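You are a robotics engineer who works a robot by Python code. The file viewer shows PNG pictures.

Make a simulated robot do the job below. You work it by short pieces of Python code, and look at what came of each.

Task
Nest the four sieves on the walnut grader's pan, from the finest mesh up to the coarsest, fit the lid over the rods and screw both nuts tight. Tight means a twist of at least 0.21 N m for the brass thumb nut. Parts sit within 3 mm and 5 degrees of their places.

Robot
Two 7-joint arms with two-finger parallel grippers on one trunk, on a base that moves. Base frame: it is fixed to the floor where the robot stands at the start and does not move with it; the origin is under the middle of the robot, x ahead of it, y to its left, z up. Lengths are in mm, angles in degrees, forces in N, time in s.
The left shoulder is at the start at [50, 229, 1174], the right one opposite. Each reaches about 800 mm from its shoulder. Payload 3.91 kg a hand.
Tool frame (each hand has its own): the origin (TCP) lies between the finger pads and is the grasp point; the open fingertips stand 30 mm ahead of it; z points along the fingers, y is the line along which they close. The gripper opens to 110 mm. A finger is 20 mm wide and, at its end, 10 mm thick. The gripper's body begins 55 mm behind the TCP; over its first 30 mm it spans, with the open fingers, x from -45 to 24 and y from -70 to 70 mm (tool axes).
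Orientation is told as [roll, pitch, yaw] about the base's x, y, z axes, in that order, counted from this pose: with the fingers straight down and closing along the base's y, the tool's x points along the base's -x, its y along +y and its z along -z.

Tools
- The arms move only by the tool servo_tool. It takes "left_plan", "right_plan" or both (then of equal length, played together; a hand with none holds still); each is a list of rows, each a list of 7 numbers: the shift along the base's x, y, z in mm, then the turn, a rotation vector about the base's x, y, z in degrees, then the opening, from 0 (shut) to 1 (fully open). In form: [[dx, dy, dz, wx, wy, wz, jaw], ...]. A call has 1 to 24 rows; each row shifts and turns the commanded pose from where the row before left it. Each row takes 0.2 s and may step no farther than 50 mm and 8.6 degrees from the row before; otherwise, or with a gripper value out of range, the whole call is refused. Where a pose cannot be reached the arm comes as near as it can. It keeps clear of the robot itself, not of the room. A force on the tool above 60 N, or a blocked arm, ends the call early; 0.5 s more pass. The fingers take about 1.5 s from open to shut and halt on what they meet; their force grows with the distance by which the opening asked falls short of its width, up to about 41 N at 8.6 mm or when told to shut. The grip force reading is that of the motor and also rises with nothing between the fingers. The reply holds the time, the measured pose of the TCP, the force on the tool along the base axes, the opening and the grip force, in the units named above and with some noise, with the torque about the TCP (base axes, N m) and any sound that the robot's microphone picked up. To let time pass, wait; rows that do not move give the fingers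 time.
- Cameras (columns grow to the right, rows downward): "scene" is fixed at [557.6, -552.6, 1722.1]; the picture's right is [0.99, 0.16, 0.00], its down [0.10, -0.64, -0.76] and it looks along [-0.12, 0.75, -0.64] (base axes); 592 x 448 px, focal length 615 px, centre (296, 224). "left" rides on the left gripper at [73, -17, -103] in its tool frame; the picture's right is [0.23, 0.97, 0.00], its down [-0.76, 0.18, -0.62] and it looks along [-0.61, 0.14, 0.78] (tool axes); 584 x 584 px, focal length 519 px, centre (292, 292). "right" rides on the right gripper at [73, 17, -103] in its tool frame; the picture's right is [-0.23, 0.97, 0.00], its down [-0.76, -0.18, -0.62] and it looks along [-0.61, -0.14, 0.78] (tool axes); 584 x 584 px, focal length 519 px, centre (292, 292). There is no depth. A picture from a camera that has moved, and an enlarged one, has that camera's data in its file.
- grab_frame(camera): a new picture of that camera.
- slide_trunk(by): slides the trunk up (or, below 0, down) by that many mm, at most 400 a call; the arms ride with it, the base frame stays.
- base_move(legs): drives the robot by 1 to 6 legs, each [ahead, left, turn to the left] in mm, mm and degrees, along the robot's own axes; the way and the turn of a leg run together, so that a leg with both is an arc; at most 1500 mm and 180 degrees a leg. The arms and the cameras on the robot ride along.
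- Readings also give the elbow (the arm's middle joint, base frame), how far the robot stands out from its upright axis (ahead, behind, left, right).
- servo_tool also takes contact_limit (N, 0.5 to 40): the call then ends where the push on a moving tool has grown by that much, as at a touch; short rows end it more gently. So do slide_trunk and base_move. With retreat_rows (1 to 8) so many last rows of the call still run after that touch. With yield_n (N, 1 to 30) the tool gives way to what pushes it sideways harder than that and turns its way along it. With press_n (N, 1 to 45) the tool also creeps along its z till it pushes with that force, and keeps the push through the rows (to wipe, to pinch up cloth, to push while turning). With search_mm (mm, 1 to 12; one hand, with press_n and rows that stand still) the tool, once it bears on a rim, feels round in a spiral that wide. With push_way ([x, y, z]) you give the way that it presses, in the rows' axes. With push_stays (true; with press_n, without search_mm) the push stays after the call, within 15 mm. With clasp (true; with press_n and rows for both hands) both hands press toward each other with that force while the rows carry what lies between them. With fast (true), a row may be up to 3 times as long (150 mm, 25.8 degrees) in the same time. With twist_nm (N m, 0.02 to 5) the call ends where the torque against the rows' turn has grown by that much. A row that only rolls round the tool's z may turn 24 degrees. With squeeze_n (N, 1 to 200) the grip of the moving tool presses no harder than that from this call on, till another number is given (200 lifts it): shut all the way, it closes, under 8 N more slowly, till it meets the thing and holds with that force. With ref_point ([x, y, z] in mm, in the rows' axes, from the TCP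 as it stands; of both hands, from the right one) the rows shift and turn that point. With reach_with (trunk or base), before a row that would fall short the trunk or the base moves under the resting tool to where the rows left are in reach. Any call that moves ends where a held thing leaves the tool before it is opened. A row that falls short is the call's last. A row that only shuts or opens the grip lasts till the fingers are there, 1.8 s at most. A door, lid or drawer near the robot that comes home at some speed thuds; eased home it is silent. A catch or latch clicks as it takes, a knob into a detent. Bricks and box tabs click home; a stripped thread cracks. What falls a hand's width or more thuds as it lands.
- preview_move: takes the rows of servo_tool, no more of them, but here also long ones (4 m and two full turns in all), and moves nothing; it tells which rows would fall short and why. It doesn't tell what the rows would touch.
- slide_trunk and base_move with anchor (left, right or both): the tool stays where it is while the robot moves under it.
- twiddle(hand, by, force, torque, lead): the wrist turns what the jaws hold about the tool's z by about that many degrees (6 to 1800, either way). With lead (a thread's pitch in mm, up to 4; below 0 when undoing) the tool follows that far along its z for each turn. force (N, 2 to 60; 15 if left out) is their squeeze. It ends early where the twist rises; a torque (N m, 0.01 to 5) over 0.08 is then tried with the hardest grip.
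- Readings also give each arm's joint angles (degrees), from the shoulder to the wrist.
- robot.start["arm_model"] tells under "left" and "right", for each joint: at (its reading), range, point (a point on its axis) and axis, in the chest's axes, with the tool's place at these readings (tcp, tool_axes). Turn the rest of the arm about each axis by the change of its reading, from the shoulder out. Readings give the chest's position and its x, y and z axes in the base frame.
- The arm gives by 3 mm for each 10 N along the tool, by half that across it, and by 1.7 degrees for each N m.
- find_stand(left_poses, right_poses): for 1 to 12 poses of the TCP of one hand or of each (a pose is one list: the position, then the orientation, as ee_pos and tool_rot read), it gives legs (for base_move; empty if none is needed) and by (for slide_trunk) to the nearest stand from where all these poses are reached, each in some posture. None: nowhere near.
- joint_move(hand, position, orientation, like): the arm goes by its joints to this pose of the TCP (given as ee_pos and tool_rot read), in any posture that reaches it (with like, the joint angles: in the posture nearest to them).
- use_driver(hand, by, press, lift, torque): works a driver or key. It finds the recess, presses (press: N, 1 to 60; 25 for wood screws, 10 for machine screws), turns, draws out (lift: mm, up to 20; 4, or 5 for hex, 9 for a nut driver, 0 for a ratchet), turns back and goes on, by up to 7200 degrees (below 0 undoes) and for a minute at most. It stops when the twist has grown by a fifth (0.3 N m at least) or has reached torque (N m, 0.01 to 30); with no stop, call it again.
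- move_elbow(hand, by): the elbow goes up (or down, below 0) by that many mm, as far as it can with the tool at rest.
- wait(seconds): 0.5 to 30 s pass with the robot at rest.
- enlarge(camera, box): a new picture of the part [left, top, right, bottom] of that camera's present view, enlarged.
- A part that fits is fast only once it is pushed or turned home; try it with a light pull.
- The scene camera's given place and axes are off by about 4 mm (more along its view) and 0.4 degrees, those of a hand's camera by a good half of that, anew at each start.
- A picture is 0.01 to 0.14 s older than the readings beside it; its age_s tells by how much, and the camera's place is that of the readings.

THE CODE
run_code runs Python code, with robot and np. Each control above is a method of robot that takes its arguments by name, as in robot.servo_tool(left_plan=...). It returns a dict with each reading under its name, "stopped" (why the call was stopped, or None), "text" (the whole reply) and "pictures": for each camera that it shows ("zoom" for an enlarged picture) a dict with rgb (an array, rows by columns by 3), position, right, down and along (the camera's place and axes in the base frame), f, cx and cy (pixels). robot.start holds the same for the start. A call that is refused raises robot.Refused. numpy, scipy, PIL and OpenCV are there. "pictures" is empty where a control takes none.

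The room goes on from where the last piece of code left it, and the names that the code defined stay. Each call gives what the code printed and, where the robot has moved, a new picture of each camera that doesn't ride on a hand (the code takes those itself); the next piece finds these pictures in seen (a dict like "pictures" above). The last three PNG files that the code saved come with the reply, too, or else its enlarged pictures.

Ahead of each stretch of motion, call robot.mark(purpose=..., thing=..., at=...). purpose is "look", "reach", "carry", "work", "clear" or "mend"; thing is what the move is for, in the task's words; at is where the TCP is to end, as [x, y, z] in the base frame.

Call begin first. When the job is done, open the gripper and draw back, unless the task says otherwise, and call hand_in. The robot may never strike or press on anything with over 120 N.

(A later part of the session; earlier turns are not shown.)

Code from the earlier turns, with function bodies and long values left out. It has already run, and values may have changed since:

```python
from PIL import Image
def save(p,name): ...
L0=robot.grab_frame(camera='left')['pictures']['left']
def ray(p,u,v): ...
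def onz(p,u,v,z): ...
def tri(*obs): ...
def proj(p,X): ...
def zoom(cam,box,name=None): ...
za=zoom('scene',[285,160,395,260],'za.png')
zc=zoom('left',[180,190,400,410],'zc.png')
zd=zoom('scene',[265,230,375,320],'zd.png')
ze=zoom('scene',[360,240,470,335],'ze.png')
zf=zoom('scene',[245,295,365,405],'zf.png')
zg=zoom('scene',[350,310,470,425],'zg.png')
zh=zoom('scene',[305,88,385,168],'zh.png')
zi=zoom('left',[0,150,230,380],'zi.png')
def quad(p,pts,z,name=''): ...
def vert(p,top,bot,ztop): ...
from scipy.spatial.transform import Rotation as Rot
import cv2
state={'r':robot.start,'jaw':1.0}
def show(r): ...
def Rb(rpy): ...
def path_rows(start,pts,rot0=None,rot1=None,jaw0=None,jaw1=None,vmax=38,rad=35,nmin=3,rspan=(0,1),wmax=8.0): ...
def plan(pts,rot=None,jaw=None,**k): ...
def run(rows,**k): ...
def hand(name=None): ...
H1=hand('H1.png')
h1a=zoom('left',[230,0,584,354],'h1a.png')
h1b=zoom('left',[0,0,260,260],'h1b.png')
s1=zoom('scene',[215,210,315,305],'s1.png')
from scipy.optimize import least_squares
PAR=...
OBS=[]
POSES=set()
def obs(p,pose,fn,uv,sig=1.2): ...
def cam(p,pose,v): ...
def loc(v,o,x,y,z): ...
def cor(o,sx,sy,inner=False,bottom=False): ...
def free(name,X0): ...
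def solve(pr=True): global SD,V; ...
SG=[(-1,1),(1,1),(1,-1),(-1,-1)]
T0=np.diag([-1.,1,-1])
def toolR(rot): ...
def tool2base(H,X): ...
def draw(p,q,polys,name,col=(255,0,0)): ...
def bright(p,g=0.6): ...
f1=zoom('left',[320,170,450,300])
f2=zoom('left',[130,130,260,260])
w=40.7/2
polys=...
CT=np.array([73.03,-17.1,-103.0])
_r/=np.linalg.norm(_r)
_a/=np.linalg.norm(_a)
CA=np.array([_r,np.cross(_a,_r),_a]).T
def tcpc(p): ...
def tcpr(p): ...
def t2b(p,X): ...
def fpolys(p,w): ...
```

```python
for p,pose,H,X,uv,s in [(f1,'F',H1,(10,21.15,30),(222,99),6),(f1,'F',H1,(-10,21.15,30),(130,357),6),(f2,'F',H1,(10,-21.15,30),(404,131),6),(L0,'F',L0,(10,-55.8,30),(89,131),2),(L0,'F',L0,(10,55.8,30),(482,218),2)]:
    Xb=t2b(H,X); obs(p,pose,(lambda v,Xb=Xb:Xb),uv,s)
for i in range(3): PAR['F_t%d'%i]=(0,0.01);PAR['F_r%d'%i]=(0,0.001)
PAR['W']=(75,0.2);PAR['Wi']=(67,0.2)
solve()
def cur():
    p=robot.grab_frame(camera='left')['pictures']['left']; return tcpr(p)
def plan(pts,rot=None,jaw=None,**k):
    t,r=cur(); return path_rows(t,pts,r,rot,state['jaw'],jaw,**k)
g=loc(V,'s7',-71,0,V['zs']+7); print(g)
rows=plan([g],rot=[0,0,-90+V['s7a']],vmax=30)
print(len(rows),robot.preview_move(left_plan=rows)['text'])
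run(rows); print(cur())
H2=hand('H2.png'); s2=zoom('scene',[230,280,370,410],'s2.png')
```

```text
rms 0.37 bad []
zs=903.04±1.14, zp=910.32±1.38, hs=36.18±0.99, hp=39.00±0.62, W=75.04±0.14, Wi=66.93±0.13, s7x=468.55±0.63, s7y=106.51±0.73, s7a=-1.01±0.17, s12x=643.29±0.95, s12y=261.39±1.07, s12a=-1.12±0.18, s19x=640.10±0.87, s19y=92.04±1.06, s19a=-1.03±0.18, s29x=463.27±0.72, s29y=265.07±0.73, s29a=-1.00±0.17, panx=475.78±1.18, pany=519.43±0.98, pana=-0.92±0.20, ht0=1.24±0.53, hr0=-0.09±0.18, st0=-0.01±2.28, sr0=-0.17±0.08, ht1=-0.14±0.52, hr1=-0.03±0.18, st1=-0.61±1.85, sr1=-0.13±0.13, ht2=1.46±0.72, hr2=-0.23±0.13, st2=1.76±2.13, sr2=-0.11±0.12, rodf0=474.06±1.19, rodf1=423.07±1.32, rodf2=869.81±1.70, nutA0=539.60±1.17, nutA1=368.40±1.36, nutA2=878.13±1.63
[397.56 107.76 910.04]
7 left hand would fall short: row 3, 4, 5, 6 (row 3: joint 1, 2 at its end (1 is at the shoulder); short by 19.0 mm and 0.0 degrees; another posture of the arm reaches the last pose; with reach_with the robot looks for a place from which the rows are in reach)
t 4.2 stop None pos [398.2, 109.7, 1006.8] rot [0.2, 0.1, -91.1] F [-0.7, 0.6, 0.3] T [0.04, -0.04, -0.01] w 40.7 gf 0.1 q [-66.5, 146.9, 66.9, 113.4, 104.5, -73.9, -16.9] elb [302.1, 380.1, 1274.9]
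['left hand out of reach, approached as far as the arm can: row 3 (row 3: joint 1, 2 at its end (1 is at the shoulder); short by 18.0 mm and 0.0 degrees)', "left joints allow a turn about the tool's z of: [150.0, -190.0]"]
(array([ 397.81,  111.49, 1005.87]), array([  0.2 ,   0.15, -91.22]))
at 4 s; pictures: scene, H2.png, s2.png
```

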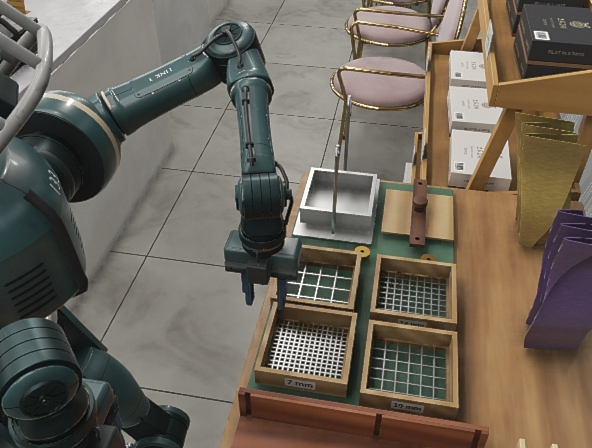

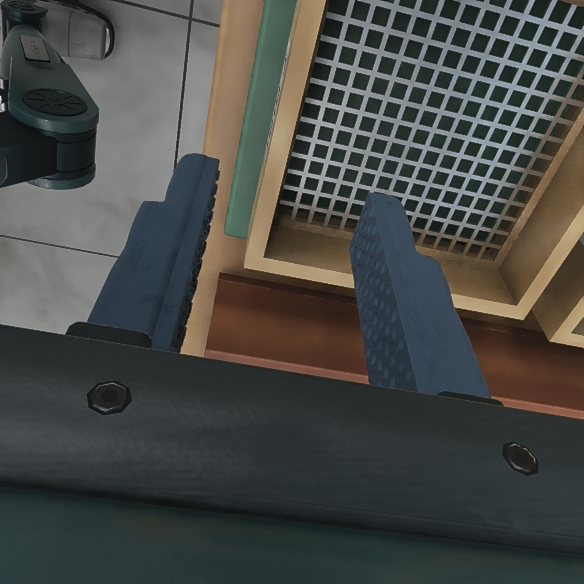

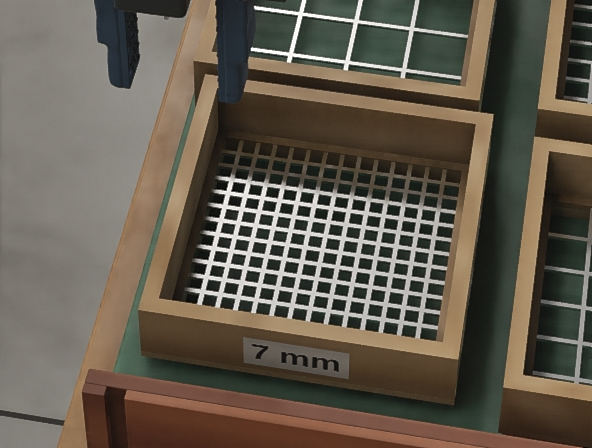

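```python
AM=robot.start['arm_model']['left']
_ax=[np.array(a)/np.linalg.norm(a) for a in AM['axis']];_pt=[np.array(p) for p in AM['point']];_at=np.array(AM['at']);LIM=np.array(AM['range'])
def rodr(a,t):
    K=np.array([[0,-a[2],a[1]],[a[2],0,-a[0]],[-a[1],a[0],0]]);return np.eye(3)+np.sin(t)*K+(1-np.cos(t))*K@K
def fk(q):
    R=np.eye(3);t=np.zeros(3);pts=[]
    for i in range(7):
        pts.append(R@_pt[i]+t);Ri=rodr(_ax[i],np.radians(q[i]-_at[i]));t=t+R@(_pt[i]-Ri@_pt[i]);R=R@Ri
    return R@np.array(AM['tcp'])+t,R@np.array(AM['tool_axes']).T,pts
r=state['r'];print(fk(r['left_joint angles'])[0]+r['chest position'],r['left_ee_pos'])
def ik(pos,yaw,chest,q0,head=0,wc=0.5):
    Rc=Rb([0,0,head]).as_matrix();pt=Rc.T@(np.array(pos,float)-chest);Rt=Rc.T@toolR([0,0,yaw])
    def f(q):
        p,R,_=fk(q);m=np.minimum(q-LIM[:,0],LIM[:,1]-q)
        return np.r_[p-pt,Rot.from_matrix(R@Rt.T).as_rotvec(degrees=True)*3,wc*np.exp(-m/12),0.001*(q-q0)]
    so=least_squares(f,np.clip(q0,LIM[:,0]+.1,LIM[:,1]-.1),bounds=(LIM[:,0],LIM[:,1]),max_nfev=150)
    q=so.x;return q,np.linalg.norm(so.fun[:6]),np.minimum(q-LIM[:,0],LIM[:,1]-q).min(),Rc@fk(q)[2][3]+chest
q0=np.array(r['left_joint angles'])
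PS=dict(s7=[398,108,910],s12=[572,263,910],s19=[569,93,910],s29=[392,266,910],p1=[405,521,953],pup=[405,521,1160],lid=[651,513,920],lidup=[476,519,1170],n1=[540,368,895],n2=[672,368,895],r1=[474,423,1110],r2=[478,616,1110])
np.set_printoptions(precision=0,suppress=True)
for ch in ([0,0,1077],[90,100,1077],[90,0,1077]):
    print(ch)
    for k,p in PS.items():
        q,e,m,el=ik(p,-91,np.array(ch),q0);print('  ',k,q,'err %.1f marg %.0f'%(e,m),el)
np.set_printoptions(precision=2,suppress=True)
h2a=zoom('left',[230,20,584,374],'h2a.png')
```

```text
[ 397.3   109.53 1006.14] [398.2, 109.7, 1006.8]
[0, 0, 1077]
   s7 [-66. 147.  67. 113. 105. -73. -17.] err 1.0 marg 0 [ 300.  382. 1180.]
   s12 [-66. 147.  51.  72. 118. -73. -63.] err 4.3 marg 0 [ 300.  385. 1175.]
   s19 [-66. 147.  61.  92. 109. -58. -40.] err 71.4 marg 0 [ 300.  383. 1178.]
   s29 [-45. 127.  39. 119. 108. -68. -41.] err 0.0 marg 20 [ 198.  470. 1205.]
   p1 [-22. 108.  17.  89. 107. -85. -87.] err 0.0 marg 30 [ 105.  522. 1164.]
   pup [ -14.  132.   14.   66.  129. -102. -101.] err 0.0 marg 13 [ 121.  457. 1276.]
   lid [ -66.  147.   16.   38.  151.  -64. -108.] err 52.3 marg 0 [ 298.  393. 1166.]
   lidup [ -37.  139.   30.   39.  127. -108. -107.] err 0.0 marg 7 [ 209.  425. 1258.]
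   n1 [-58. 139.  35.  75. 124. -68. -76.] err 0.0 marg 8 [ 264.  425. 1189.]
   n2 [-66. 147.  36.  56. 130. -59. -85.] err 56.9 marg 0 [ 300.  388. 1171.]
   r1 [-33. 131.  40.  72. 122. -98. -81.] err 0.0 marg 16 [ 180.  455. 1246.]
   r2 [ -58.  140.   20.    8.  140. -107. -130.] err 5.1 marg 6 [ 265.  423. 1190.]
[90, 100, 1077]
   s7 [-66. 147.  73. 130. 102. -61.   2.] err 57.0 marg 0 [ 389.  482. 1182.]
   s12 [-64. 147.  58.  96. 111. -72. -37.] err 0.0 marg 0 [ 387.  484. 1186.]
   s19 [-66. 147.  66. 109. 105. -53. -21.] err 95.3 marg 0 [ 390.  482. 1179.]
   s29 [-50. 135.  53. 137. 105. -66. -11.] err 0.0 marg 7 [ 326.  536. 1215.]
   p1 [ -43.   85.   59.  121.   95. -105.  -63.] err 0.0 marg 10 [ 141.  639. 1063.]
   pup [  12.  130.    6.   99.  133. -101.  -80.] err 0.0 marg 14 [ 116.  563. 1279.]
   lid [-60. 140.  34.  62. 128. -73. -87.] err 0.0 marg 6 [ 360.  520. 1185.]
   lidup [  -8.  132.   21.   84.  131. -102.  -81.] err 0.0 marg 13 [ 187.  555. 1285.]
   n1 [-52. 134.  40. 105. 111. -65. -48.] err 0.0 marg 13 [ 326.  543. 1203.]
   n2 [-66. 147.  48.  72. 119. -69. -65.] err 11.8 marg 0 [ 390.  485. 1174.]
   r1 [-18. 127.  38. 103. 127. -96. -58.] err 0.0 marg 19 [ 215.  570. 1258.]
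   r2 [ -7. 126.   9.  79. 125. -96. -95.] err 0.0 marg 19 [ 183.  579. 1256.]
[90, 0, 1077]
   s7 [-59. 146.  64. 132. 105. -68.  -2.] err 0.0 marg 1 [ 374.  388. 1206.]
   s12 [-55. 137.  44.  97. 114. -69. -51.] err 0.0 marg 10 [ 343.  428. 1202.]
   s19 [-66. 147.  64. 102. 107. -66. -29.] err 33.7 marg 0 [ 390.  383. 1179.]
   s29 [-34. 115.  33. 138. 102. -73. -31.] err 0.0 marg 6 [ 232.  506. 1183.]
   p1 [ -49.   80.   67.  106.   89. -108.  -84.] err 0.0 marg 7 [ 120.  538. 1049.]
   pup [  12.  131.   -6.   84.  130. -101.  -99.] err 0.0 marg 14 [ 118.  464. 1279.]
   lid [ -65.  141.   23.   41.  142.  -77. -107.] err 0.0 marg 1 [ 371.  418. 1164.]
   lidup [  -9.  132.   10.   69.  130. -102. -101.] err 0.0 marg 13 [ 192.  456. 1283.]
   n1 [-45. 125.  30. 100. 112. -67. -64.] err 0.0 marg 21 [ 283.  478. 1196.]
   n2 [-65. 146.  37.  59. 129. -71. -83.] err 0.0 marg 1 [ 385.  394. 1172.]
   r1 [ -7. 125.  18.  94. 126. -96. -77.] err 0.0 marg 19 [ 181.  478. 1258.]
   r2 [ -18.  127.    6.   55.  127.  -98. -116.] err 0.0 marg 17 [ 217.  477. 1248.]
at 4 s; pictures: h2a.png
```

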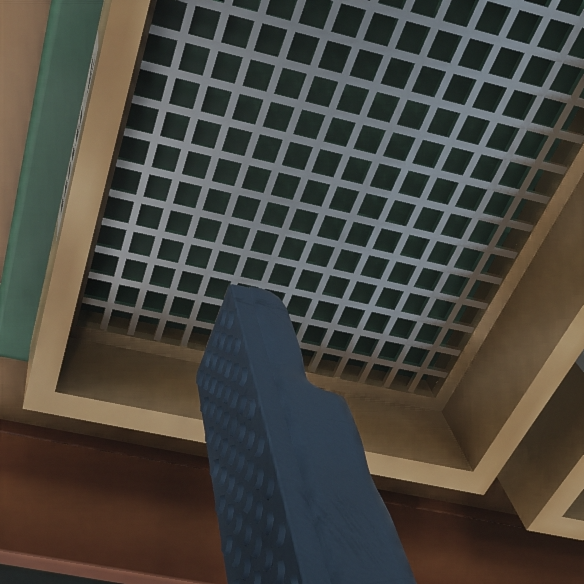

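```python
print('foot',onz(h1b,245,120,10),onz(h1b,268,65,10),onz(h1b,200,0,10))
for z in (400,450,500,550,600): print(z,'knee in',onz(h1b,145,203,z),'out',onz(h1b,152,362,z),'front',onz(h1b,232,310,z))
import time;t0=time.time()
KP={k:PS[k] for k in('s7','s19','s29','p1','pup','lid','lidup','n2','r2')}
out=[]
for zc_ in (1173,1120,1075):
  for bx in (30,70):
    for by in (-40,20,80):
      for hd in (-12,-20,-28):
        ms={}
        for k,p in KP.items():
            q,e,m,el=ik(p,-91,np.array([bx,by,zc_]),np.array([-30,125,35,95,115,-80,-50.]),hd); ms[k]=m-e
            if m-e<0.5: break
        out.append((min(ms.values()),zc_,bx,by,hd,min(ms,key=ms.get)))
out.sort(reverse=True)
for o in out[:25]: print(o)
print(time.time()-t0)
```

```text
foot [  79.65 -167.3    10.  ] [ 100.   -116.47   10.  ] [ 42.85 -76.48  10.  ]
400 knee in [ 122.31 -108.89  400.  ] out [ 120.4  -217.05  400.  ] front [ 174.11 -168.56  400.  ]
450 knee in [139.76 -89.25 450.  ] out [ 137.98 -190.14  450.  ] front [ 188.09 -144.91  450.  ]
500 knee in [157.22 -69.61 500.  ] out [ 155.56 -163.23  500.  ] front [ 202.06 -121.26  500.  ]
550 knee in [174.67 -49.96 550.  ] out [ 173.15 -136.32  550.  ] front [216.04 -97.61 550.  ]
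600 knee in [192.13 -30.32 600.  ] out [ 190.73 -109.42  600.  ] front [230.01 -73.96 600.  ]
(np.float64(3.2588186207924905), 1075, 30, 20, -20, 's29')
(np.float64(3.1658038005915126), 1120, 30, 20, -20, 's29')
(np.float64(3.080556582338949), 1075, 70, -40, -12, 's7')
(np.float64(1.2763478268024921), 1173, 30, 20, -20, 'lid')
(np.float64(1.1832129736960515), 1173, 30, 20, -28, 's29')
(np.float64(1.1533710990641464), 1075, 30, 80, -20, 's19')
(np.float64(1.0151621093259555), 1120, 70, -40, -12, 'lid')
(np.float64(0.49269865547418706), 1075, 70, 20, -12, 's29')
(np.float64(0.21747786837860167), 1173, 30, -40, -12, 's19')
(np.float64(-0.007796176669045684), 1120, 70, 20, -12, 's19')
(np.float64(-0.008796216001011612), 1075, 30, 80, -12, 's7')
(np.float64(-0.009902728515084027), 1120, 30, 80, -20, 's19')
(np.float64(-0.01021208004765643), 1173, 70, 80, -20, 's7')
(np.float64(-0.01432171152814485), 1075, 70, 80, -12, 's7')
(np.float64(-0.12398022539235248), 1075, 30, 20, -12, 's19')
(np.float64(-2.3026832285818717), 1075, 30, -40, -20, 'lid')
(np.float64(-2.72457737962504), 1173, 30, 80, -28, 's29')
(np.float64(-3.0291978608736163), 1075, 30, 20, -28, 's29')
(np.float64(-3.356302309371154), 1120, 30, 20, -28, 's29')
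(np.float64(-3.818894419495808), 1173, 70, -40, -20, 's7')
(np.float64(-4.554273696867602), 1075, 30, -40, -28, 's7')
(np.float64(-4.888820638542106), 1120, 30, -40, -28, 's7')
(np.float64(-5.862879195447465), 1120, 30, 80, -12, 's7')
(np.float64(-5.991907457224328), 1120, 30, -40, -20, 'lid')
(np.float64(-7.9523151137711166), 1173, 70, 20, -20, 's29')
11.48233938217163
at 4 s; pictures: none, as the robot has not moved
```

```python
np.set_printoptions(precision=0,suppress=True)
Q0=np.array([-30,125,35,95,115,-80,-50.])
for ch,hd in (([0,0,1173],-20),([0,-40,1173],-20),([0,0,1173],-25),([30,0,1173],-22),([30,10,1110],-20),([0,-30,1110],-15)):
    print(ch,hd)
    for k,p in PS.items():
        q,e,m,el=ik(p,-91,np.array(ch),Q0,hd);print('  ',k,q,'err %.1f marg %.0f'%(e,m),el)
np.set_printoptions(precision=2,suppress=True)
for f,uv in [(cor('s7',-1,-1),(23,408)),(cor('s7',-1,-1,True),(56,392)),(cor('s7',1,-1),(484,494)),(cor('s7',1,-1,True),(473,471)),(cor('s19',-1,-1),(526,529)),(cor('s19',-1,-1,True),(559,517))]: obs(h2a,'P2',f,uv)
solve()
```

```text
[0, 0, 1173] -20
   s7 [-53. 133.  30. 130.  90. -51.  -2.] err 0.0 marg 13 [ 376.  340. 1290.]
   s12 [-51. 126.  15.  91. 118. -52. -59.] err 0.0 marg 15 [ 357.  376. 1277.]
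   s19 [-64. 144.  34.  89. 117. -53. -37.] err 0.0 marg 2 [ 408.  281. 1271.]
   s29 [-39.  74.  30. 132.  74. -91. -38.] err 0.0 marg 12 [ 194.  492. 1102.]
   p1 [ -52.   58.   68.   99.   72. -104.  -93.] err 0.0 marg 11 [ 113.  493. 1075.]
   pup [ 41. 128. -44.  89. 118. -94. -97.] err 0.0 marg 19 [ 110.  472. 1318.]
   lid [ -66.  124.    0.   41.  158.  -60. -115.] err 21.2 marg 0 [ 370.  382. 1226.]
   lidup [  18.  124.  -28.   74.  123.  -93. -100.] err 0.0 marg 22 [ 183.  457. 1335.]
   n1 [-37. 107.   6.  91. 105. -59. -68.] err 0.0 marg 29 [ 293.  452. 1235.]
   n2 [-66. 137.   0.  55. 160. -52. -99.] err 14.0 marg 0 [ 401.  321. 1248.]
   r1 [ 25. 120. -29.  97. 116. -86. -78.] err 0.0 marg 27 [ 177.  471. 1312.]
   r2 [  10.  116.  -34.   54.  124.  -88. -118.] err 0.0 marg 27 [ 217.  467. 1299.]
[0, -40, 1173] -20
   s7 [-47. 126.  22. 132.  89. -52.  -8.] err 0.0 marg 12 [ 351.  339. 1286.]
   s12 [-48. 122.  12.  89. 118. -53. -65.] err 0.0 marg 18 [ 343.  356. 1271.]
   s19 [-60. 140.  29.  91. 117. -52. -42.] err 0.0 marg 6 [ 398.  265. 1277.]
   s29 [-44.  65.  39. 129.  72. -95. -49.] err 0.0 marg 15 [ 157.  452. 1078.]
   p1 [ -51.   59.   70.   90.   71. -104. -101.] err 0.0 marg 11 [ 119.  454. 1078.]
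   pup [  38.  128.  -46.   81.  118.  -94. -105.] err 0.0 marg 19 [ 120.  431. 1321.]
   lid [ -66.  121.    0.   38.  157.  -59. -118.] err 33.2 marg 0 [ 361.  355. 1220.]
   lidup [  14.  123.  -30.   65.  124.  -93. -108.] err 0.0 marg 22 [ 195.  414. 1334.]
   n1 [-32. 101.   5.  86. 102. -64. -74.] err 0.0 marg 34 [ 274.  428. 1212.]
   n2 [ -66.  133.    0.   52.  159.  -52. -103.] err 19.2 marg 0 [ 393.  300. 1241.]
   r1 [ 26. 120. -33.  91. 117. -86. -86.] err 0.0 marg 27 [ 174.  432. 1311.]
   r2 [  -4.  112.  -25.   37.  127.  -92. -128.] err 0.0 marg 23 [ 249.  422. 1280.]
[0, 0, 1173] -25
   s7 [-48. 127.  23. 134.  87. -52.   1.] err 0.0 marg 10 [ 385.  343. 1287.]
   s12 [-42. 116.  10.  95. 110. -56. -56.] err 0.0 marg 24 [ 355.  394. 1262.]
   s19 [-59. 138.  28.  95. 115. -52. -36.] err 0.0 marg 7 [ 418.  281. 1280.]
   s29 [-46.  62.  41. 135.  70. -97. -43.] err 0.0 marg 9 [ 180.  476. 1068.]
   p1 [ -55.   51.   75.   99.   70. -106.  -96.] err 0.0 marg 9 [ 118.  477. 1065.]
   pup [ 51. 132. -52.  90. 115. -97. -98.] err 0.0 marg 15 [ 113.  466. 1305.]
   lid [ -66.  118.    0.   37.  157.  -64. -117.] err 11.2 marg 0 [ 385.  376. 1213.]
   lidup [  30.  126.  -40.   75.  121.  -94. -101.] err 0.0 marg 21 [ 185.  451. 1331.]
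   n1 [-33.  79.  27.  94.  80. -84. -67.] err 0.0 marg 31 [ 259.  469. 1120.]
   n2 [ -66.  130.    1.   52.  157.  -56. -100.] err 0.8 marg 0 [ 415.  320. 1236.]
   r1 [ 39. 123. -42.  99. 115. -87. -79.] err 0.0 marg 24 [ 176.  465. 1305.]
   r2 [  24.  118.  -50.   55.  124.  -88. -120.] err 0.0 marg 27 [ 222.  458. 1301.]
[30, 0, 1173] -22
   s7 [-51. 131.  27. 137.  85. -51.   7.] err 0.0 marg 7 [ 409.  341. 1290.]
   s12 [-42. 117.  12. 100. 107. -55. -51.] err 0.0 marg 24 [ 367.  407. 1267.]
   s19 [-60. 139.  31.  99. 111. -52. -30.] err 0.0 marg 6 [ 436.  293. 1281.]
   s29 [-46.  62.  39. 139.  70. -97. -40.] err 0.0 marg 5 [ 189.  486. 1070.]
   p1 [ 43. 127. -80. 104. 113. -57. -97.] err 0.0 marg 20 [ 153.  477. 1300.]
   pup [ 53. 132. -51.  94. 115. -98. -97.] err 0.0 marg 15 [ 112.  472. 1302.]
   lid [ -66.  118.    7.   40.  149.  -66. -114.] err 0.0 marg 0 [ 395.  395. 1215.]
   lidup [ 33. 127. -39.  81. 120. -94. -99.] err 0.0 marg 20 [ 183.  461. 1329.]
   n1 [-33.  79.  26.  99.  79. -84. -65.] err 0.0 marg 31 [ 264.  482. 1120.]
   n2 [-62. 127.   8.  61. 143. -55. -91.] err 0.0 marg 4 [ 418.  354. 1246.]
   r1 [ 40. 123. -41. 104. 115. -88. -78.] err 0.0 marg 24 [ 178.  475. 1304.]
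   r2 [  27.  120.  -50.   62.  122.  -87. -117.] err 0.0 marg 27 [ 216.  470. 1305.]
[30, 10, 1110] -20
   s7 [-46. 129.  38. 137.  98. -62.   0.] err 0.0 marg 7 [ 384.  374. 1240.]
   s12 [-38. 117.  20. 101. 109. -66. -51.] err 0.0 marg 28 [ 348.  428. 1215.]
   s19 [-57. 139.  41.  98. 113. -63. -31.] err 0.0 marg 8 [ 420.  320. 1229.]
   s29 [ -45.   74.   49.  141.   84. -100.  -33.] err 0.0 marg 3 [ 218.  506. 1049.]
   p1 [ 58. 127. -72. 105. 106. -77. -91.] err 0.0 marg 20 [ 112.  500. 1206.]
   pup [  41.  134.  -38.   88.  122. -102.  -98.] err 0.0 marg 13 [ 118.  467. 1278.]
   lid [ -55.  119.   10.   43.  138.  -73. -108.] err 0.0 marg 11 [ 377.  414. 1182.]
   lidup [  21.  131.  -27.   74.  126. -100. -101.] err 0.0 marg 15 [ 189.  453. 1299.]
   n1 [-31.  86.  30. 101.  86. -90. -62.] err 0.0 marg 25 [ 268.  497. 1089.]
   n2 [-55. 128.  14.  63. 134. -64. -86.] err 0.0 marg 11 [ 397.  378. 1206.]
   r1 [ 29. 126. -25.  98. 122. -94. -78.] err 0.0 marg 21 [ 179.  473. 1270.]
   r2 [  16.  124.  -37.   58.  126.  -93. -118.] err 0.0 marg 22 [ 219.  467. 1270.]
[0, -30, 1110] -15
   s7 [-47. 129.  37. 129. 101. -62. -14.] err 0.0 marg 15 [ 321.  364. 1238.]
   s12 [-48. 127.  24.  86. 119. -64. -64.] err 0.0 marg 18 [ 321.  372. 1225.]
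   s19 [-61. 143.  42.  87. 117. -65. -42.] err 0.0 marg 4 [ 376.  289. 1221.]
   s29 [-37.  82.  39. 129.  86. -95. -42.] err 0.0 marg 15 [ 181.  478. 1075.]
   p1 [ 30. 119. -54.  91. 116. -71. -99.] err 0.0 marg 28 [ 124.  463. 1234.]
   pup [  20.  129.  -27.   73.  126.  -98. -106.] err 0.0 marg 17 [ 125.  428. 1295.]
   lid [ -66.  131.    0.   32.  161.  -68. -118.] err 28.1 marg 0 [ 354.  356. 1174.]
   lidup [  -5.  129.  -12.   54.  131.  -99. -111.] err 0.0 marg 16 [ 204.  406. 1298.]
   n1 [-37. 113.  13.  86. 111. -67. -74.] err 0.0 marg 29 [ 268.  430. 1197.]
   n2 [ -66.  143.    0.   45.  164.  -63. -104.] err 11.4 marg 0 [ 382.  297. 1193.]
   r1 [  7. 123.  -9.  84. 122. -93. -86.] err 0.0 marg 22 [ 174.  432. 1276.]
   r2 [ -28.  120.   -7.   25.  134. -100. -131.] err 0.0 marg 15 [ 263.  416. 1236.]
rms 0.4 bad []
zs=902.27±1.02, zp=909.42±1.23, hs=36.20±0.99, hp=39.04±0.62, W=75.04±0.14, Wi=66.95±0.13, s7x=468.66±0.51, s7y=106.86±0.64, s7a=-1.04±0.16, s12x=643.48±0.87, s12y=261.66±1.00, s12a=-1.15±0.18, s19x=640.17±0.77, s19y=92.29±0.97, s19a=-1.07±0.18, s29x=463.46±0.64, s29y=265.40±0.67, s29a=-1.02±0.16, panx=476.11±1.12, pany=519.99±0.94, pana=-0.96±0.20, ht0=1.05±0.52, hr0=-0.07±0.18, st0=-0.32±2.19, sr0=-0.17±0.08, ht1=-0.09±0.51, hr1=0.05±0.18, st1=-0.18±1.79, sr1=-0.10±0.12, ht2=1.54±0.70, hr2=-0.21±0.12, st2=2.51±2.08, sr2=-0.09±0.11, rodf0=474.35±1.14, rodf1=423.62±1.29, rodf2=868.91±1.60, nutA0=539.87±1.11, nutA1=368.85±1.33, nutA2=877.28±1.54
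at 4 s; pictures: none, as the robot has not moved
```

```python
robot.mark(purpose='reach',thing='7 mm sieve',at=[398,108,910])
r=robot.base_move(legs=[[25,4,-20]],anchor='left'); state['r']=r; show(r); print(r['robot x, y, heading'],r['stands out'],r['chest position'],r['right_ee_pos'])
t,ro=cur(); print(t,ro)
if not r['stopped'] and np.linalg.norm(t[:2]-[398,110])<8 and t[2]>1000:
    r=robot.slide_trunk(by=-60); state['r']=r; show(r); print(r['robot x, y, heading'],r['stands out'],r['chest position'],r['right_ee_pos']); print(cur())
H3=hand('H3.png')
```

```text
t 7.5 stop None pos [399.4, 104.6, 1005.5] rot [0.0, -0.1, -92.0] F [0.4, -0.8, -0.6] T [0.0, -0.01, 0.02] w 40.7 gf 0.0 q [-56.3, 116.9, 58.1, 136.4, 99.4, -78.7, -3.1] elb [373.3, 399.6, 1251.6]
[24.9, 0.0, -20.9] [374.0, 295.0, 562.0, 558.0] [24.5, -2.7, 1173.7] [209.1, -382.7, 1135.1]
[ 399.73  105.22 1005.68] [  0.03   0.02 -92.14]
t 8.8 stop None pos [400.6, 104.0, 945.5] rot [0.0, -0.2, -91.9] F [0.1, 0.9, -0.4] T [-0.01, -0.01, 0.0] w 40.7 gf 0.0 q [-56.2, 116.9, 58.1, 136.4, 99.4, -78.7, -3.2] elb [377.6, 402.5, 1191.4]
[24.8, 0.0, -20.9] [374.0, 295.0, 563.0, 557.0] [24.7, 0.3, 1113.9] [206.8, -384.2, 1075.5]
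(array([399.09, 106.05, 947.03]), array([ -0.05,  -0.03, -92.05]))
at 9 s; pictures: scene, H3.png
```

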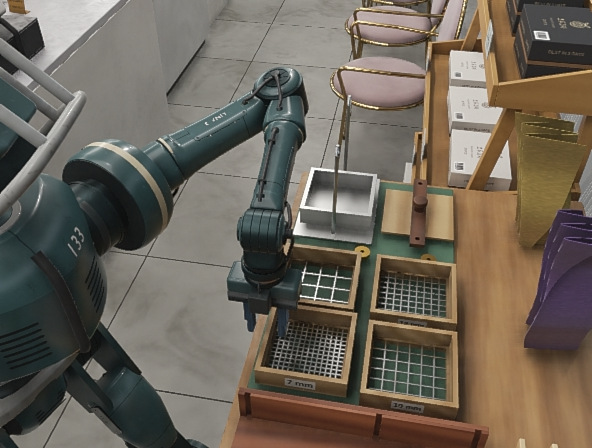

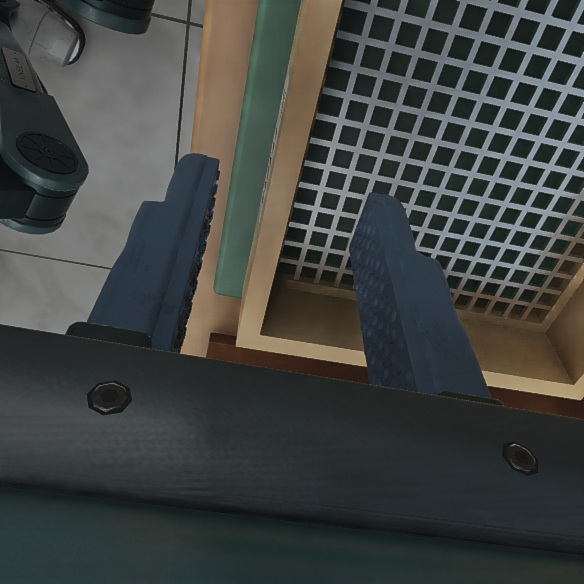

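```python
h3a=zoom('left',[220,120,584,484])
def sq(o,w,z): return [loc(V,o,sx*w,sy*w,z) for sx,sy in SG+SG[:1]]
def dots(o,z): return [[loc(V,o,sx*w,sy*w,z)] for sx,sy in SG for w in (75,67)]
draw(h3a,cam(h3a,'x',V),dots('s7',V['zs']),'a.png')
for f in (cor('s7',-1,-1),cor('s7',-1,-1,True),cor('s7',1,-1),cor('s7',1,-1,True)): print(proj(cam(h3a,'x',V),f(V)))
```

```text
[ 25.96 361.78]
[ 64.17 343.52]
[577.91 448.08]
[567.1  424.11]
at 9 s; pictures: a.png
```

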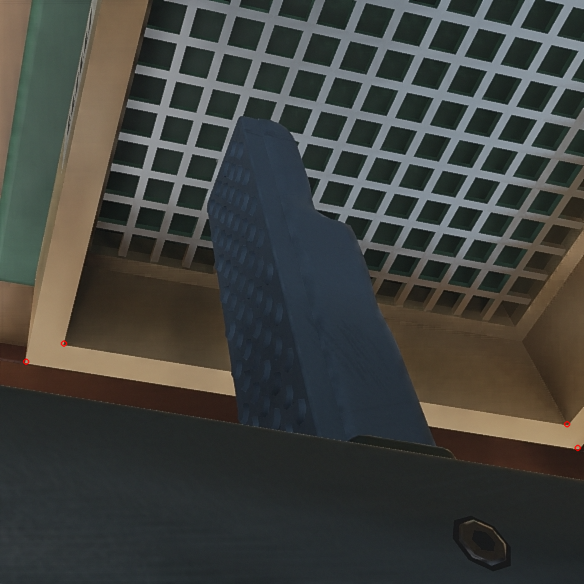

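```python
for f,uv in [(cor('s7',-1,-1),(26,362.5)),(cor('s7',-1,-1,True),(65,344)),(cor('s7',1,-1),(578,449.5)),(cor('s7',1,-1,True),(567.5,425))]: obs(h3a,'P3',f,uv)
solve(False)
def go(rows,**k):
    pv=robot.preview_move(left_plan=rows[:24])['text']
    if 'every row' not in pv: print('NOT RUN',pv); raise RuntimeError(pv)
    return run(rows,**k)
GZ=4
g=loc(V,'s7',-71,0,V['zs']+GZ); print(g)
go(plan([g],rot=[0,0,-90+V['s7a']],vmax=16)); print(cur())
t,ro=cur()
if np.linalg.norm(t-g)<2:
    run([[0,0,0,0,0,0,0]]); print(cur())
G7=hand('H4.png'); s2=zoom('scene',[230,280,370,410],'s2.png')
```

```text
rms 0.39 bad []
[397.73 108.11 906.36]
t 9.9 stop None pos [398.7, 108.4, 904.1] rot [-0.1, 0.0, -91.2] F [0.4, -0.2, 0.5] T [-0.01, -0.04, 0.0] w 40.7 gf 0.1 q [-52.0, 121.2, 42.8, 136.9, 93.6, -67.4, -1.2] elb [377.1, 384.7, 1207.3]
["left joints allow a turn about the tool's z of: [170.0, -170.0]"]
(array([397.87, 109.13, 903.91]), array([ -0.05,  -0.1 , -91.28]))
at 10 s; pictures: scene, H4.png, s2.png
```

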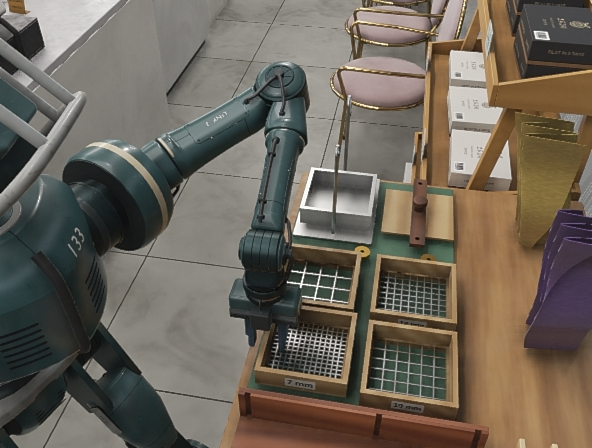

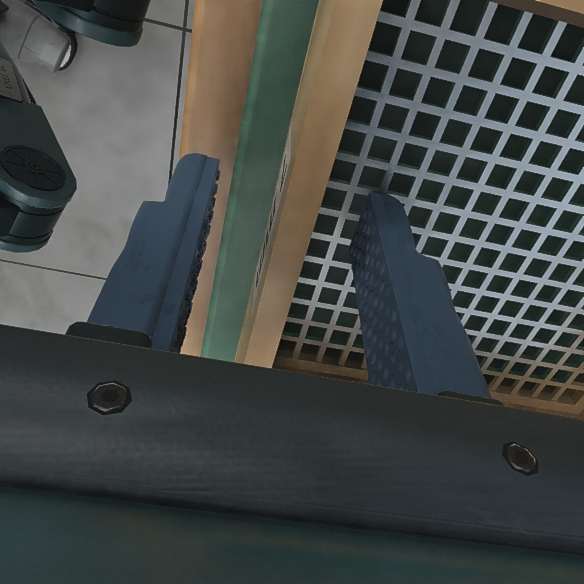

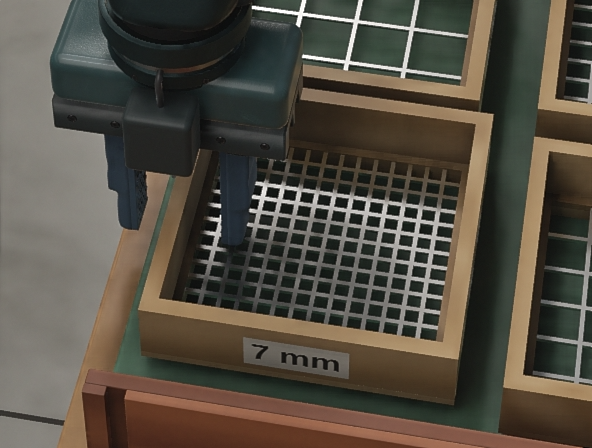

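```python
r=run([[0,0,0,0,0,0,0]]); print(cur())
G7=hand('H4.png')
def relpose(p,o,z):
    t,R=tcpc(p); return R.T@(loc(V,o,0,0,z)-t), R.T@Rb([0,0,V[o+'a']]).as_matrix()
rel=relpose(G7,'s7',V['zs']); print(rel[0])
s2=zoom('scene',[230,280,370,410]); draw(s2,cam(s2,'S',V),dots('s7',V['zs']),'s2.png')
print('rod top',[vert(cam(zh,'S',V),(255,321),(255,321),1090)], [ (z,onz(cam(zh,'S',V),255,321,z),onz(cam(zh,'S',V),322,45,z)) for z in (1084,1087,1090)])
print(loc(V,'pan',0,-96,0),loc(V,'pan',0,96,0))
```

```text
t 10.9 stop None pos [398.7, 108.4, 904.3] rot [0.0, 0.0, -91.2] F [0.8, 0.3, 0.3] T [-0.01, 0.01, 0.02] w 7.6 gf 41.6 q [-52.0, 121.1, 42.8, 136.9, 93.6, -67.5, -1.1] elb [377.1, 384.7, 1207.3]
["left joints allow a turn about the tool's z of: [170.0, -170.0]"]
(array([397.86, 109.13, 904.12]), array([ -0.01,  -0.1 , -91.26]))
[-0.75 70.88  1.75]
rod top [array([ 474.84,  420.03, 1090.  ])] [(1084, array([ 474.06,  429.26, 1084.  ]), array([ 477.66,  622.72, 1084.  ])), (1087, array([ 474.45,  424.65, 1087.  ]), array([ 478.03,  617.19, 1087.  ])), (1090, array([ 474.84,  420.03, 1090.  ]), array([ 478.4 ,  611.66, 1090.  ]))]
[474.58 423.97   0.  ] [477.81 615.94   0.  ]
at 11 s; pictures: scene, H4.png, s2.png
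```

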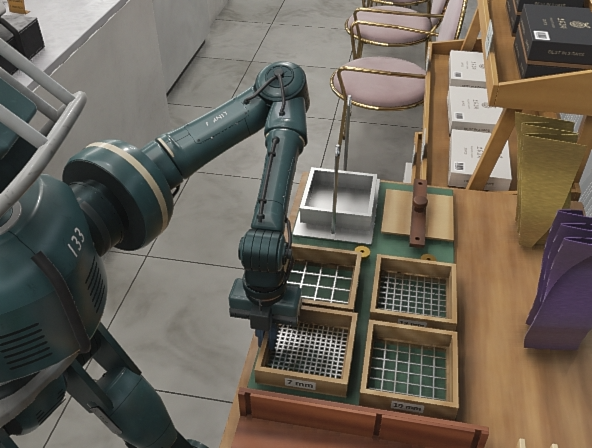

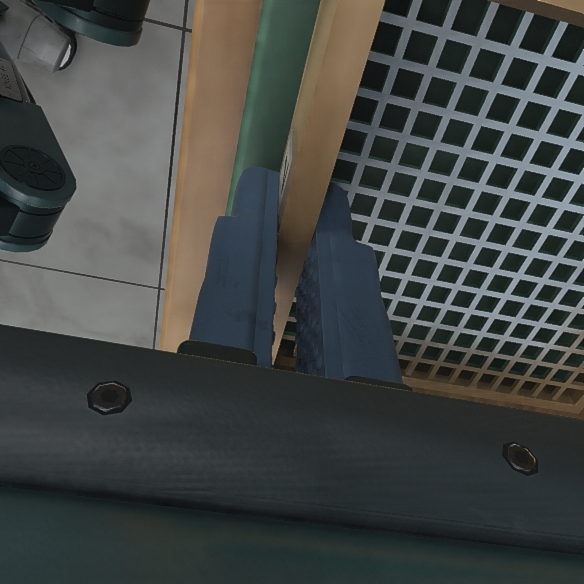

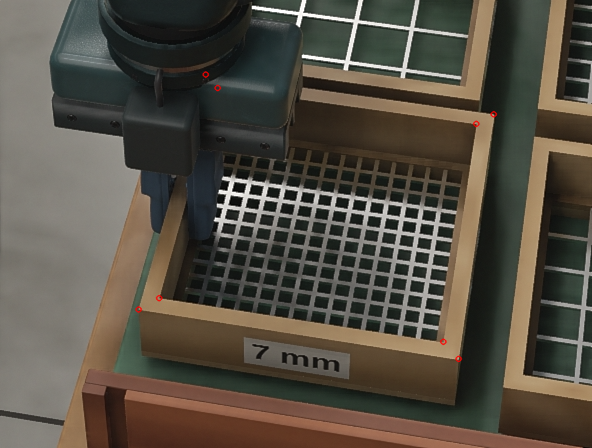

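```python
def place_pose(rel,ztop,o='pan'):
    R=Rb([0,0,V[o+'a']]).as_matrix()@rel[1].T
    return loc(V,o,0,0,ztop)-R@rel[0], Rot.from_matrix(R@T0).as_euler('xyz',degrees=True)
rel=(np.array([-0.9,71,1.75]),np.linalg.inv(toolR([0,0,-90])))
pp,pr=place_pose(rel,V['zp']+36); print(pp,pr)
t,ro=cur()
rows=plan([[t[0],t[1],985],[410,290,1158],[pp[0],pp[1],1158],pp+[0,0,20]],rot=pr,vmax=42)
print(len(rows))
robot.mark(purpose='carry',thing='7 mm sieve',at=list(map(float,pp)))
go(rows); print(cur())
H5=hand('H5.png'); s3=zoom('scene',[280,130,400,250]); draw(s3,cam(s3,'S',V),dots('pan',V['zp'])+dots('pan',cur()[0][2]-1.75),'s2.png')
```

```text
[405.22 522.05 947.24] [  0.     0.   -90.96]
20
t 14.9 stop stopped in row 16 (left hand): the held thing left the tool; the commanded pose is now the measured one pos [403.3, 519.9, 1095.2] rot [-0.1, 0.0, -90.8] F [0.2, 0.0, -0.5] T [-0.02, -0.02, -0.01] w 0.2 gf 24.5 q [51.8, 130.1, -49.5, 94.3, 114.4, -97.0, -95.8] elb [108.0, 475.0, 1243.0]
["left joints allow a turn about the tool's z of: [80.0, -280.0]", 'heard: thud', 'stopped in row 16 (left hand): the held thing left the tool; the commanded pose is now the measured one']
(array([ 403.18,  522.02, 1096.05]), array([ -0.04,   0.02, -90.66]))
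at 15 s; pictures: scene, H5.png, s2.png
```

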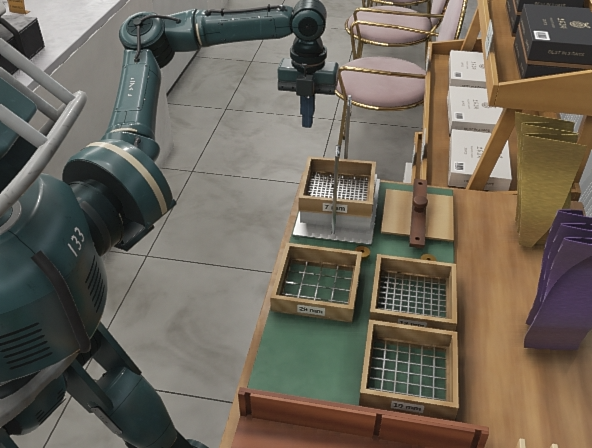

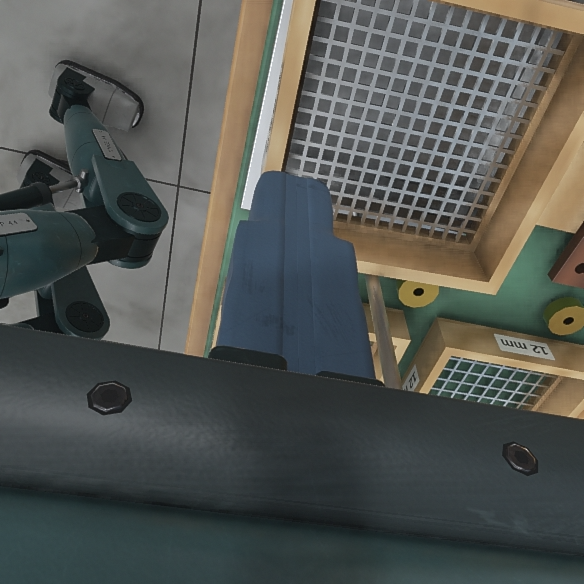

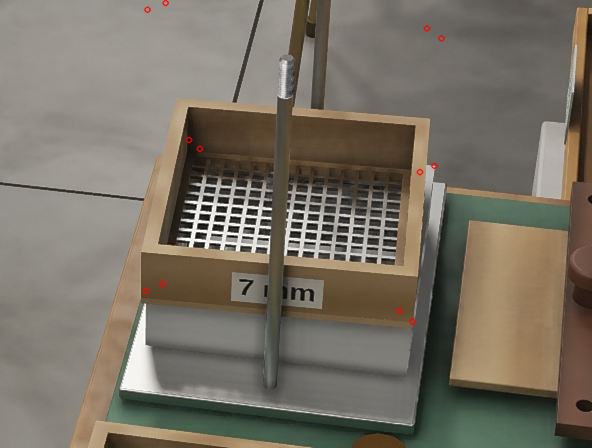

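```python
P=np.array([397.86,109.13,904.12])+np.cumsum(np.array(rows)[:,:3],0)
for i,p in enumerate(P): print(i+1,p)
print(state['r']['text'])
s3=zoom('scene',[288,150,388,250]); draw(s3,cam(s3,'S',V),dots('pan',V['zp'])+[[loc(V,'pan',sx*75,-75,V['zp']-V['hp'])] for sx in(1,-1)]+[[free('bt_',(0,0,0))(V)]],'s2.png')
h5a=zoom('left',[230,0,584,354],'a.png')
s4=zoom('scene',[260,230,470,420]); draw(s4,cam(s4,'S',V),sum([dots(o,V['zs']) for o in('s29','s12','s19')],[]),'s4.png')
```

```text
1 [397.86 109.13 913.48]
2 [397.86 109.13 941.57]
3 [398.28 115.35 981.93]
4 [ 399.93  139.95 1014.48]
5 [ 401.92  169.68 1042.92]
6 [ 403.92  199.42 1071.36]
7 [ 405.91  229.15 1099.79]
8 [ 407.91  258.88 1128.23]
9 [ 409.38  292.24 1151.82]
10 [ 409.12  332.63 1158.  ]
11 [ 408.27  373.82 1158.  ]
12 [ 407.42  415.   1158.  ]
13 [ 406.57  456.18 1158.  ]
14 [ 405.73  497.31 1157.05]
15 [ 405.22  521.8  1128.25]
16 [ 405.22  522.05 1087.07]
17 [ 405.22  522.05 1045.88]
18 [ 405.22  522.05 1004.68]
19 [405.22 522.05 976.6 ]
20 [405.22 522.05 967.24]
clock: 14.9
left_ee_pos: [403.3, 519.9, 1095.2]
left_tool_rot: [-0.1, 0.0, -90.8]
left_ft_force: [0.2, 0.0, -0.5]
left_ft_torque: [-0.02, -0.02, -0.01]
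left_grip_width: 0.2
left_gripper_force: 24.5
left_joint angles: [51.8, 130.1, -49.5, 94.3, 114.4, -97.0, -95.8]
left_elbow: [108.0, 475.0, 1243.0]
right_ee_pos: [206.9, -384.7, 1074.5]
right_tool_rot: [0.0, 0.0, -20.6]
right_ft_force: [0.3, 0.2, 0.0]
right_ft_torque: [-0.01, 0.0, -0.01]
right_grip_width: 110.3
right_gripper_force: 0.1
right_joint angles: [-1.5, 123.7, 20.6, 127.8, -52.6, 82.6, -138.0]
right_elbow: [-78.2, -481.7, 1288.2]
left joints allow a turn about the tool's z of: [80.0, -280.0]
trunk travel left (down, up): [-334.0, 169.0]
robot x, y, heading: [24.8, 0.0, -20.9]
stands out: [354.0, 295.0, 711.0, 557.0]
chest position: [25.6, -0.7, 1113.2]
chest axes: [[0.9357, -0.3529, 0.0], [0.3529, 0.9357, -0.0002], [0.0001, 0.0002, 1.0]]
heard: thud
stopped in row 16 (left hand): the held thing left the tool; the commanded pose is now the measured one
at 15 s; pictures: s2.png, a.png, s4.png
```

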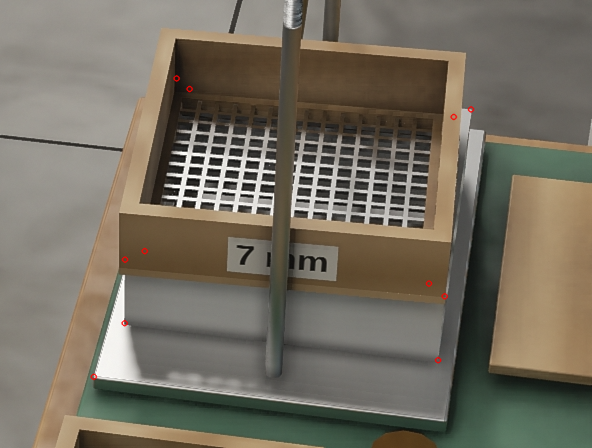

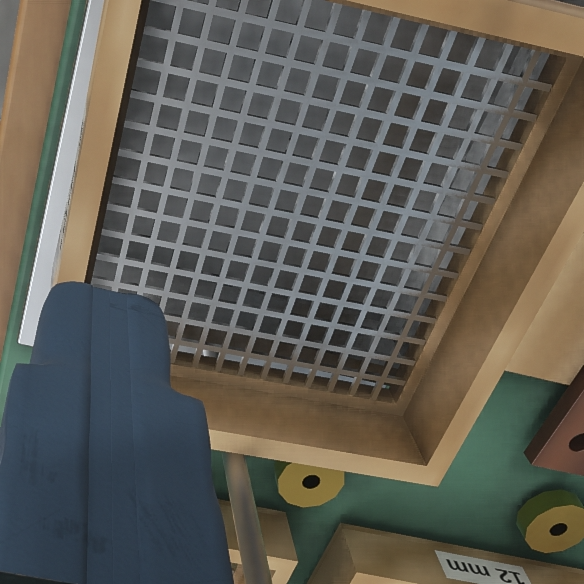

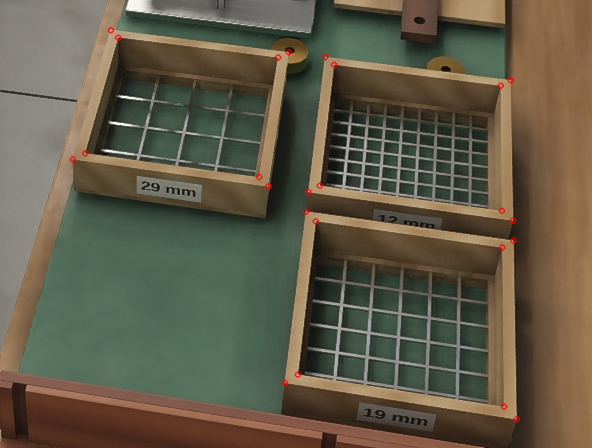

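```python
def fitpose(ob,x0):
    def f(x):
        R=Rb(x[3:]).as_matrix(); return np.concatenate([proj(c,x[:3]+R@np.array(X,float))-uv for c,X,uv in ob])
    so=least_squares(f,np.array(x0,float)); print('pose',so.x,'rms',np.sqrt((so.fun**2).mean()).round(2)); return so.x
cs=cam(s3,'S',V); ch=cam(h5a,'x',V)
ob=[(cs,(sx*75,sy*75,0),uv) for (sx,sy),uv in zip(SG,[(161,28),(466,53),(449,241),(119,213)])]+[(cs,(sx*67,sy*67,0),uv) for (sx,sy),uv in zip(SG,[(175,38),(449,61),(432,229),(140,203)])]+[(ch,(75,-75,0),(439,485)),(ch,(67,-67,0),(427,465))]
x7=fitpose(ob,[470,515,950,0,0,-1])
print('pan',V['panx'],V['pany'],V['zp'],V['pana'])
zd2=zoom('scene',[265,230,375,320]); draw(zd2,cam(zd2,'S',V),dots('s29',V['zs']),'s4.png')
h5b=zoom('left',[360,200,584,424],'a.png')
s5=zoom('scene',[330,185,390,235],'s2.png')
```

```text
pose [473.69 503.04 952.96  -0.08  -0.06   1.29] rms 0.99
pan 476.19637035328833 519.9524809784646 909.4878327341778 -0.9630677225345788
at 15 s; pictures: s4.png, a.png, s2.png
```

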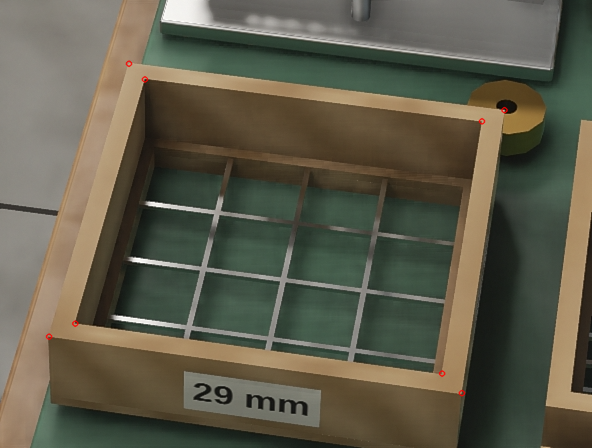

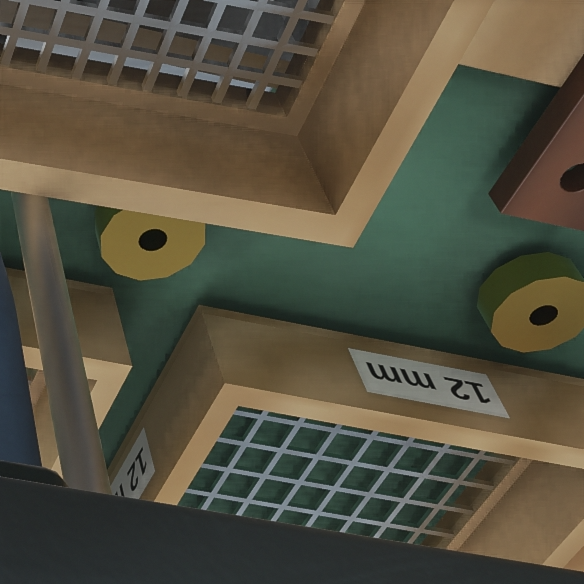

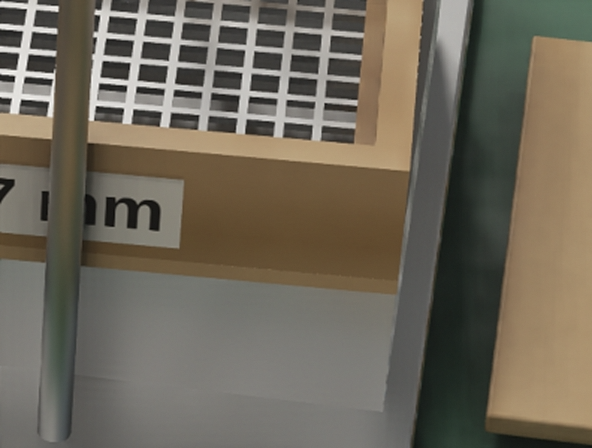

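```python
obs(h5b,'P5',free('nutA',(0,0,0)),(153,239.5),1.5)
fB=free('nutB',(672,367,877)); obs(h5b,'P5',fB,(543.5,315),1.5); obs(ze,'S',fB,(360,91),1.5)
obs(h5b,'P5',cor('s12',-1,1),(225,383),1.5); obs(h5b,'P5',cor('s12',-1,1,True),(237,406),1.5); obs(h5b,'P5',cor('s29',1,1),(132,366),1.5); obs(h5b,'P5',cor('s29',1,1,True),(98,381),1.5)
solve()
R7=Rb([0,0,x7[5]]).as_matrix(); g=x7[:3]+R7@[-71,0,2.5]; print(g)
robot.mark(purpose='mend',thing='7 mm sieve',at=list(map(float,g)))
go(plan([g+[0,0,70],g],rot=[0,0,-90+x7[5]],jaw=0.3,vmax=28,rspan=(0,0.55))); print(cur())
H6=hand('H6.png')
t,ro=cur()
if np.linalg.norm(t-g)<3:
    r=run([[0,0,0,0,0,0,0]]); F0=r; G7=hand('H7.png'); tg,Rg=tcpc(G7)
    print('rel',Rg.T@(x7[:3]-tg))
    r=run([[0,0,2,0,0,0,0],[0,0,3,0,0,0,0],[0,0,1,0,0,0,0]]); print(cur()); H8=hand('H8.png')
```

```text
rms 0.39 bad []
zs=902.21±0.88, zp=909.26±1.07, hs=36.18±0.99, hp=39.03±0.62, W=75.00±0.12, Wi=66.91±0.12, s7x=468.58±0.41, s7y=106.61±0.48, s7a=-1.10±0.12, s12x=643.42±0.64, s12y=261.12±0.73, s12a=-1.21±0.14, s19x=639.96±0.62, s19y=91.89±0.68, s19a=-1.13±0.14, s29x=463.58±0.47, s29y=264.94±0.53, s29a=-1.11±0.13, panx=476.46±0.80, pany=519.47±0.81, pana=-1.01±0.17, ht0=1.28±0.42, hr0=-0.03±0.14, st0=-1.16±1.87, sr0=-0.18±0.08, ht1=0.01±0.43, hr1=-0.05±0.13, st1=-0.02±1.75, sr1=-0.05±0.10, ht2=1.63±0.67, hr2=-0.19±0.10, st2=3.14±1.78, sr2=-0.06±0.09, rodf0=474.60±0.92, rodf1=423.08±1.18, rodf2=868.87±1.48, nutA0=540.04±0.72, nutA1=368.11±0.77, nutA2=877.44±1.10, nutB0=671.56±0.91, nutB1=366.42±0.90, nutB2=877.13±1.11
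[402.71 501.44 955.46]
t 17.4 stop None pos [402.7, 501.5, 954.1] rot [0.0, -0.1, -88.6] F [0.5, 0.2, 0.1] T [-0.03, -0.03, 0.02] w 33.4 gf 0.0 q [57.0, 127.7, -72.7, 106.9, 106.4, -75.4, -88.0] elb [109.3, 485.1, 1213.8]
["left joints allow a turn about the tool's z of: [80.0, -290.0]"]
(array([401.52, 502.24, 954.48]), array([  0.03,  -0.13, -88.7 ]))
t 18.1 stop None pos [400.9, 501.5, 954.9] rot [0.1, -0.1, -88.6] F [0.1, -0.2, 0.7] T [-0.03, 0.03, 0.0] w 7.9 gf 40.6 q [57.0, 127.8, -72.5, 106.9, 106.5, -75.5, -88.0] elb [108.3, 484.3, 1213.1]
["left joints allow a turn about the tool's z of: [80.0, -290.0]"]
rel [-2.15 73.81  3.09]
t 19.0 stop None pos [401.9, 500.2, 960.8] rot [-0.4, 0.0, -88.4] F [0.0, 1.6, -2.9] T [0.07, 0.19, 0.11] w 7.9 gf 41.5 q [56.7, 127.8, -71.4, 106.8, 106.8, -76.6, -87.5] elb [111.0, 484.0, 1215.3]
["left joints allow a turn about the tool's z of: [80.0, -290.0]"]
(array([402.38, 500.44, 960.02]), array([ -0.25,   0.01, -88.49]))
at 19 s; pictures: scene, H6.png, H7.png, H8.png
```

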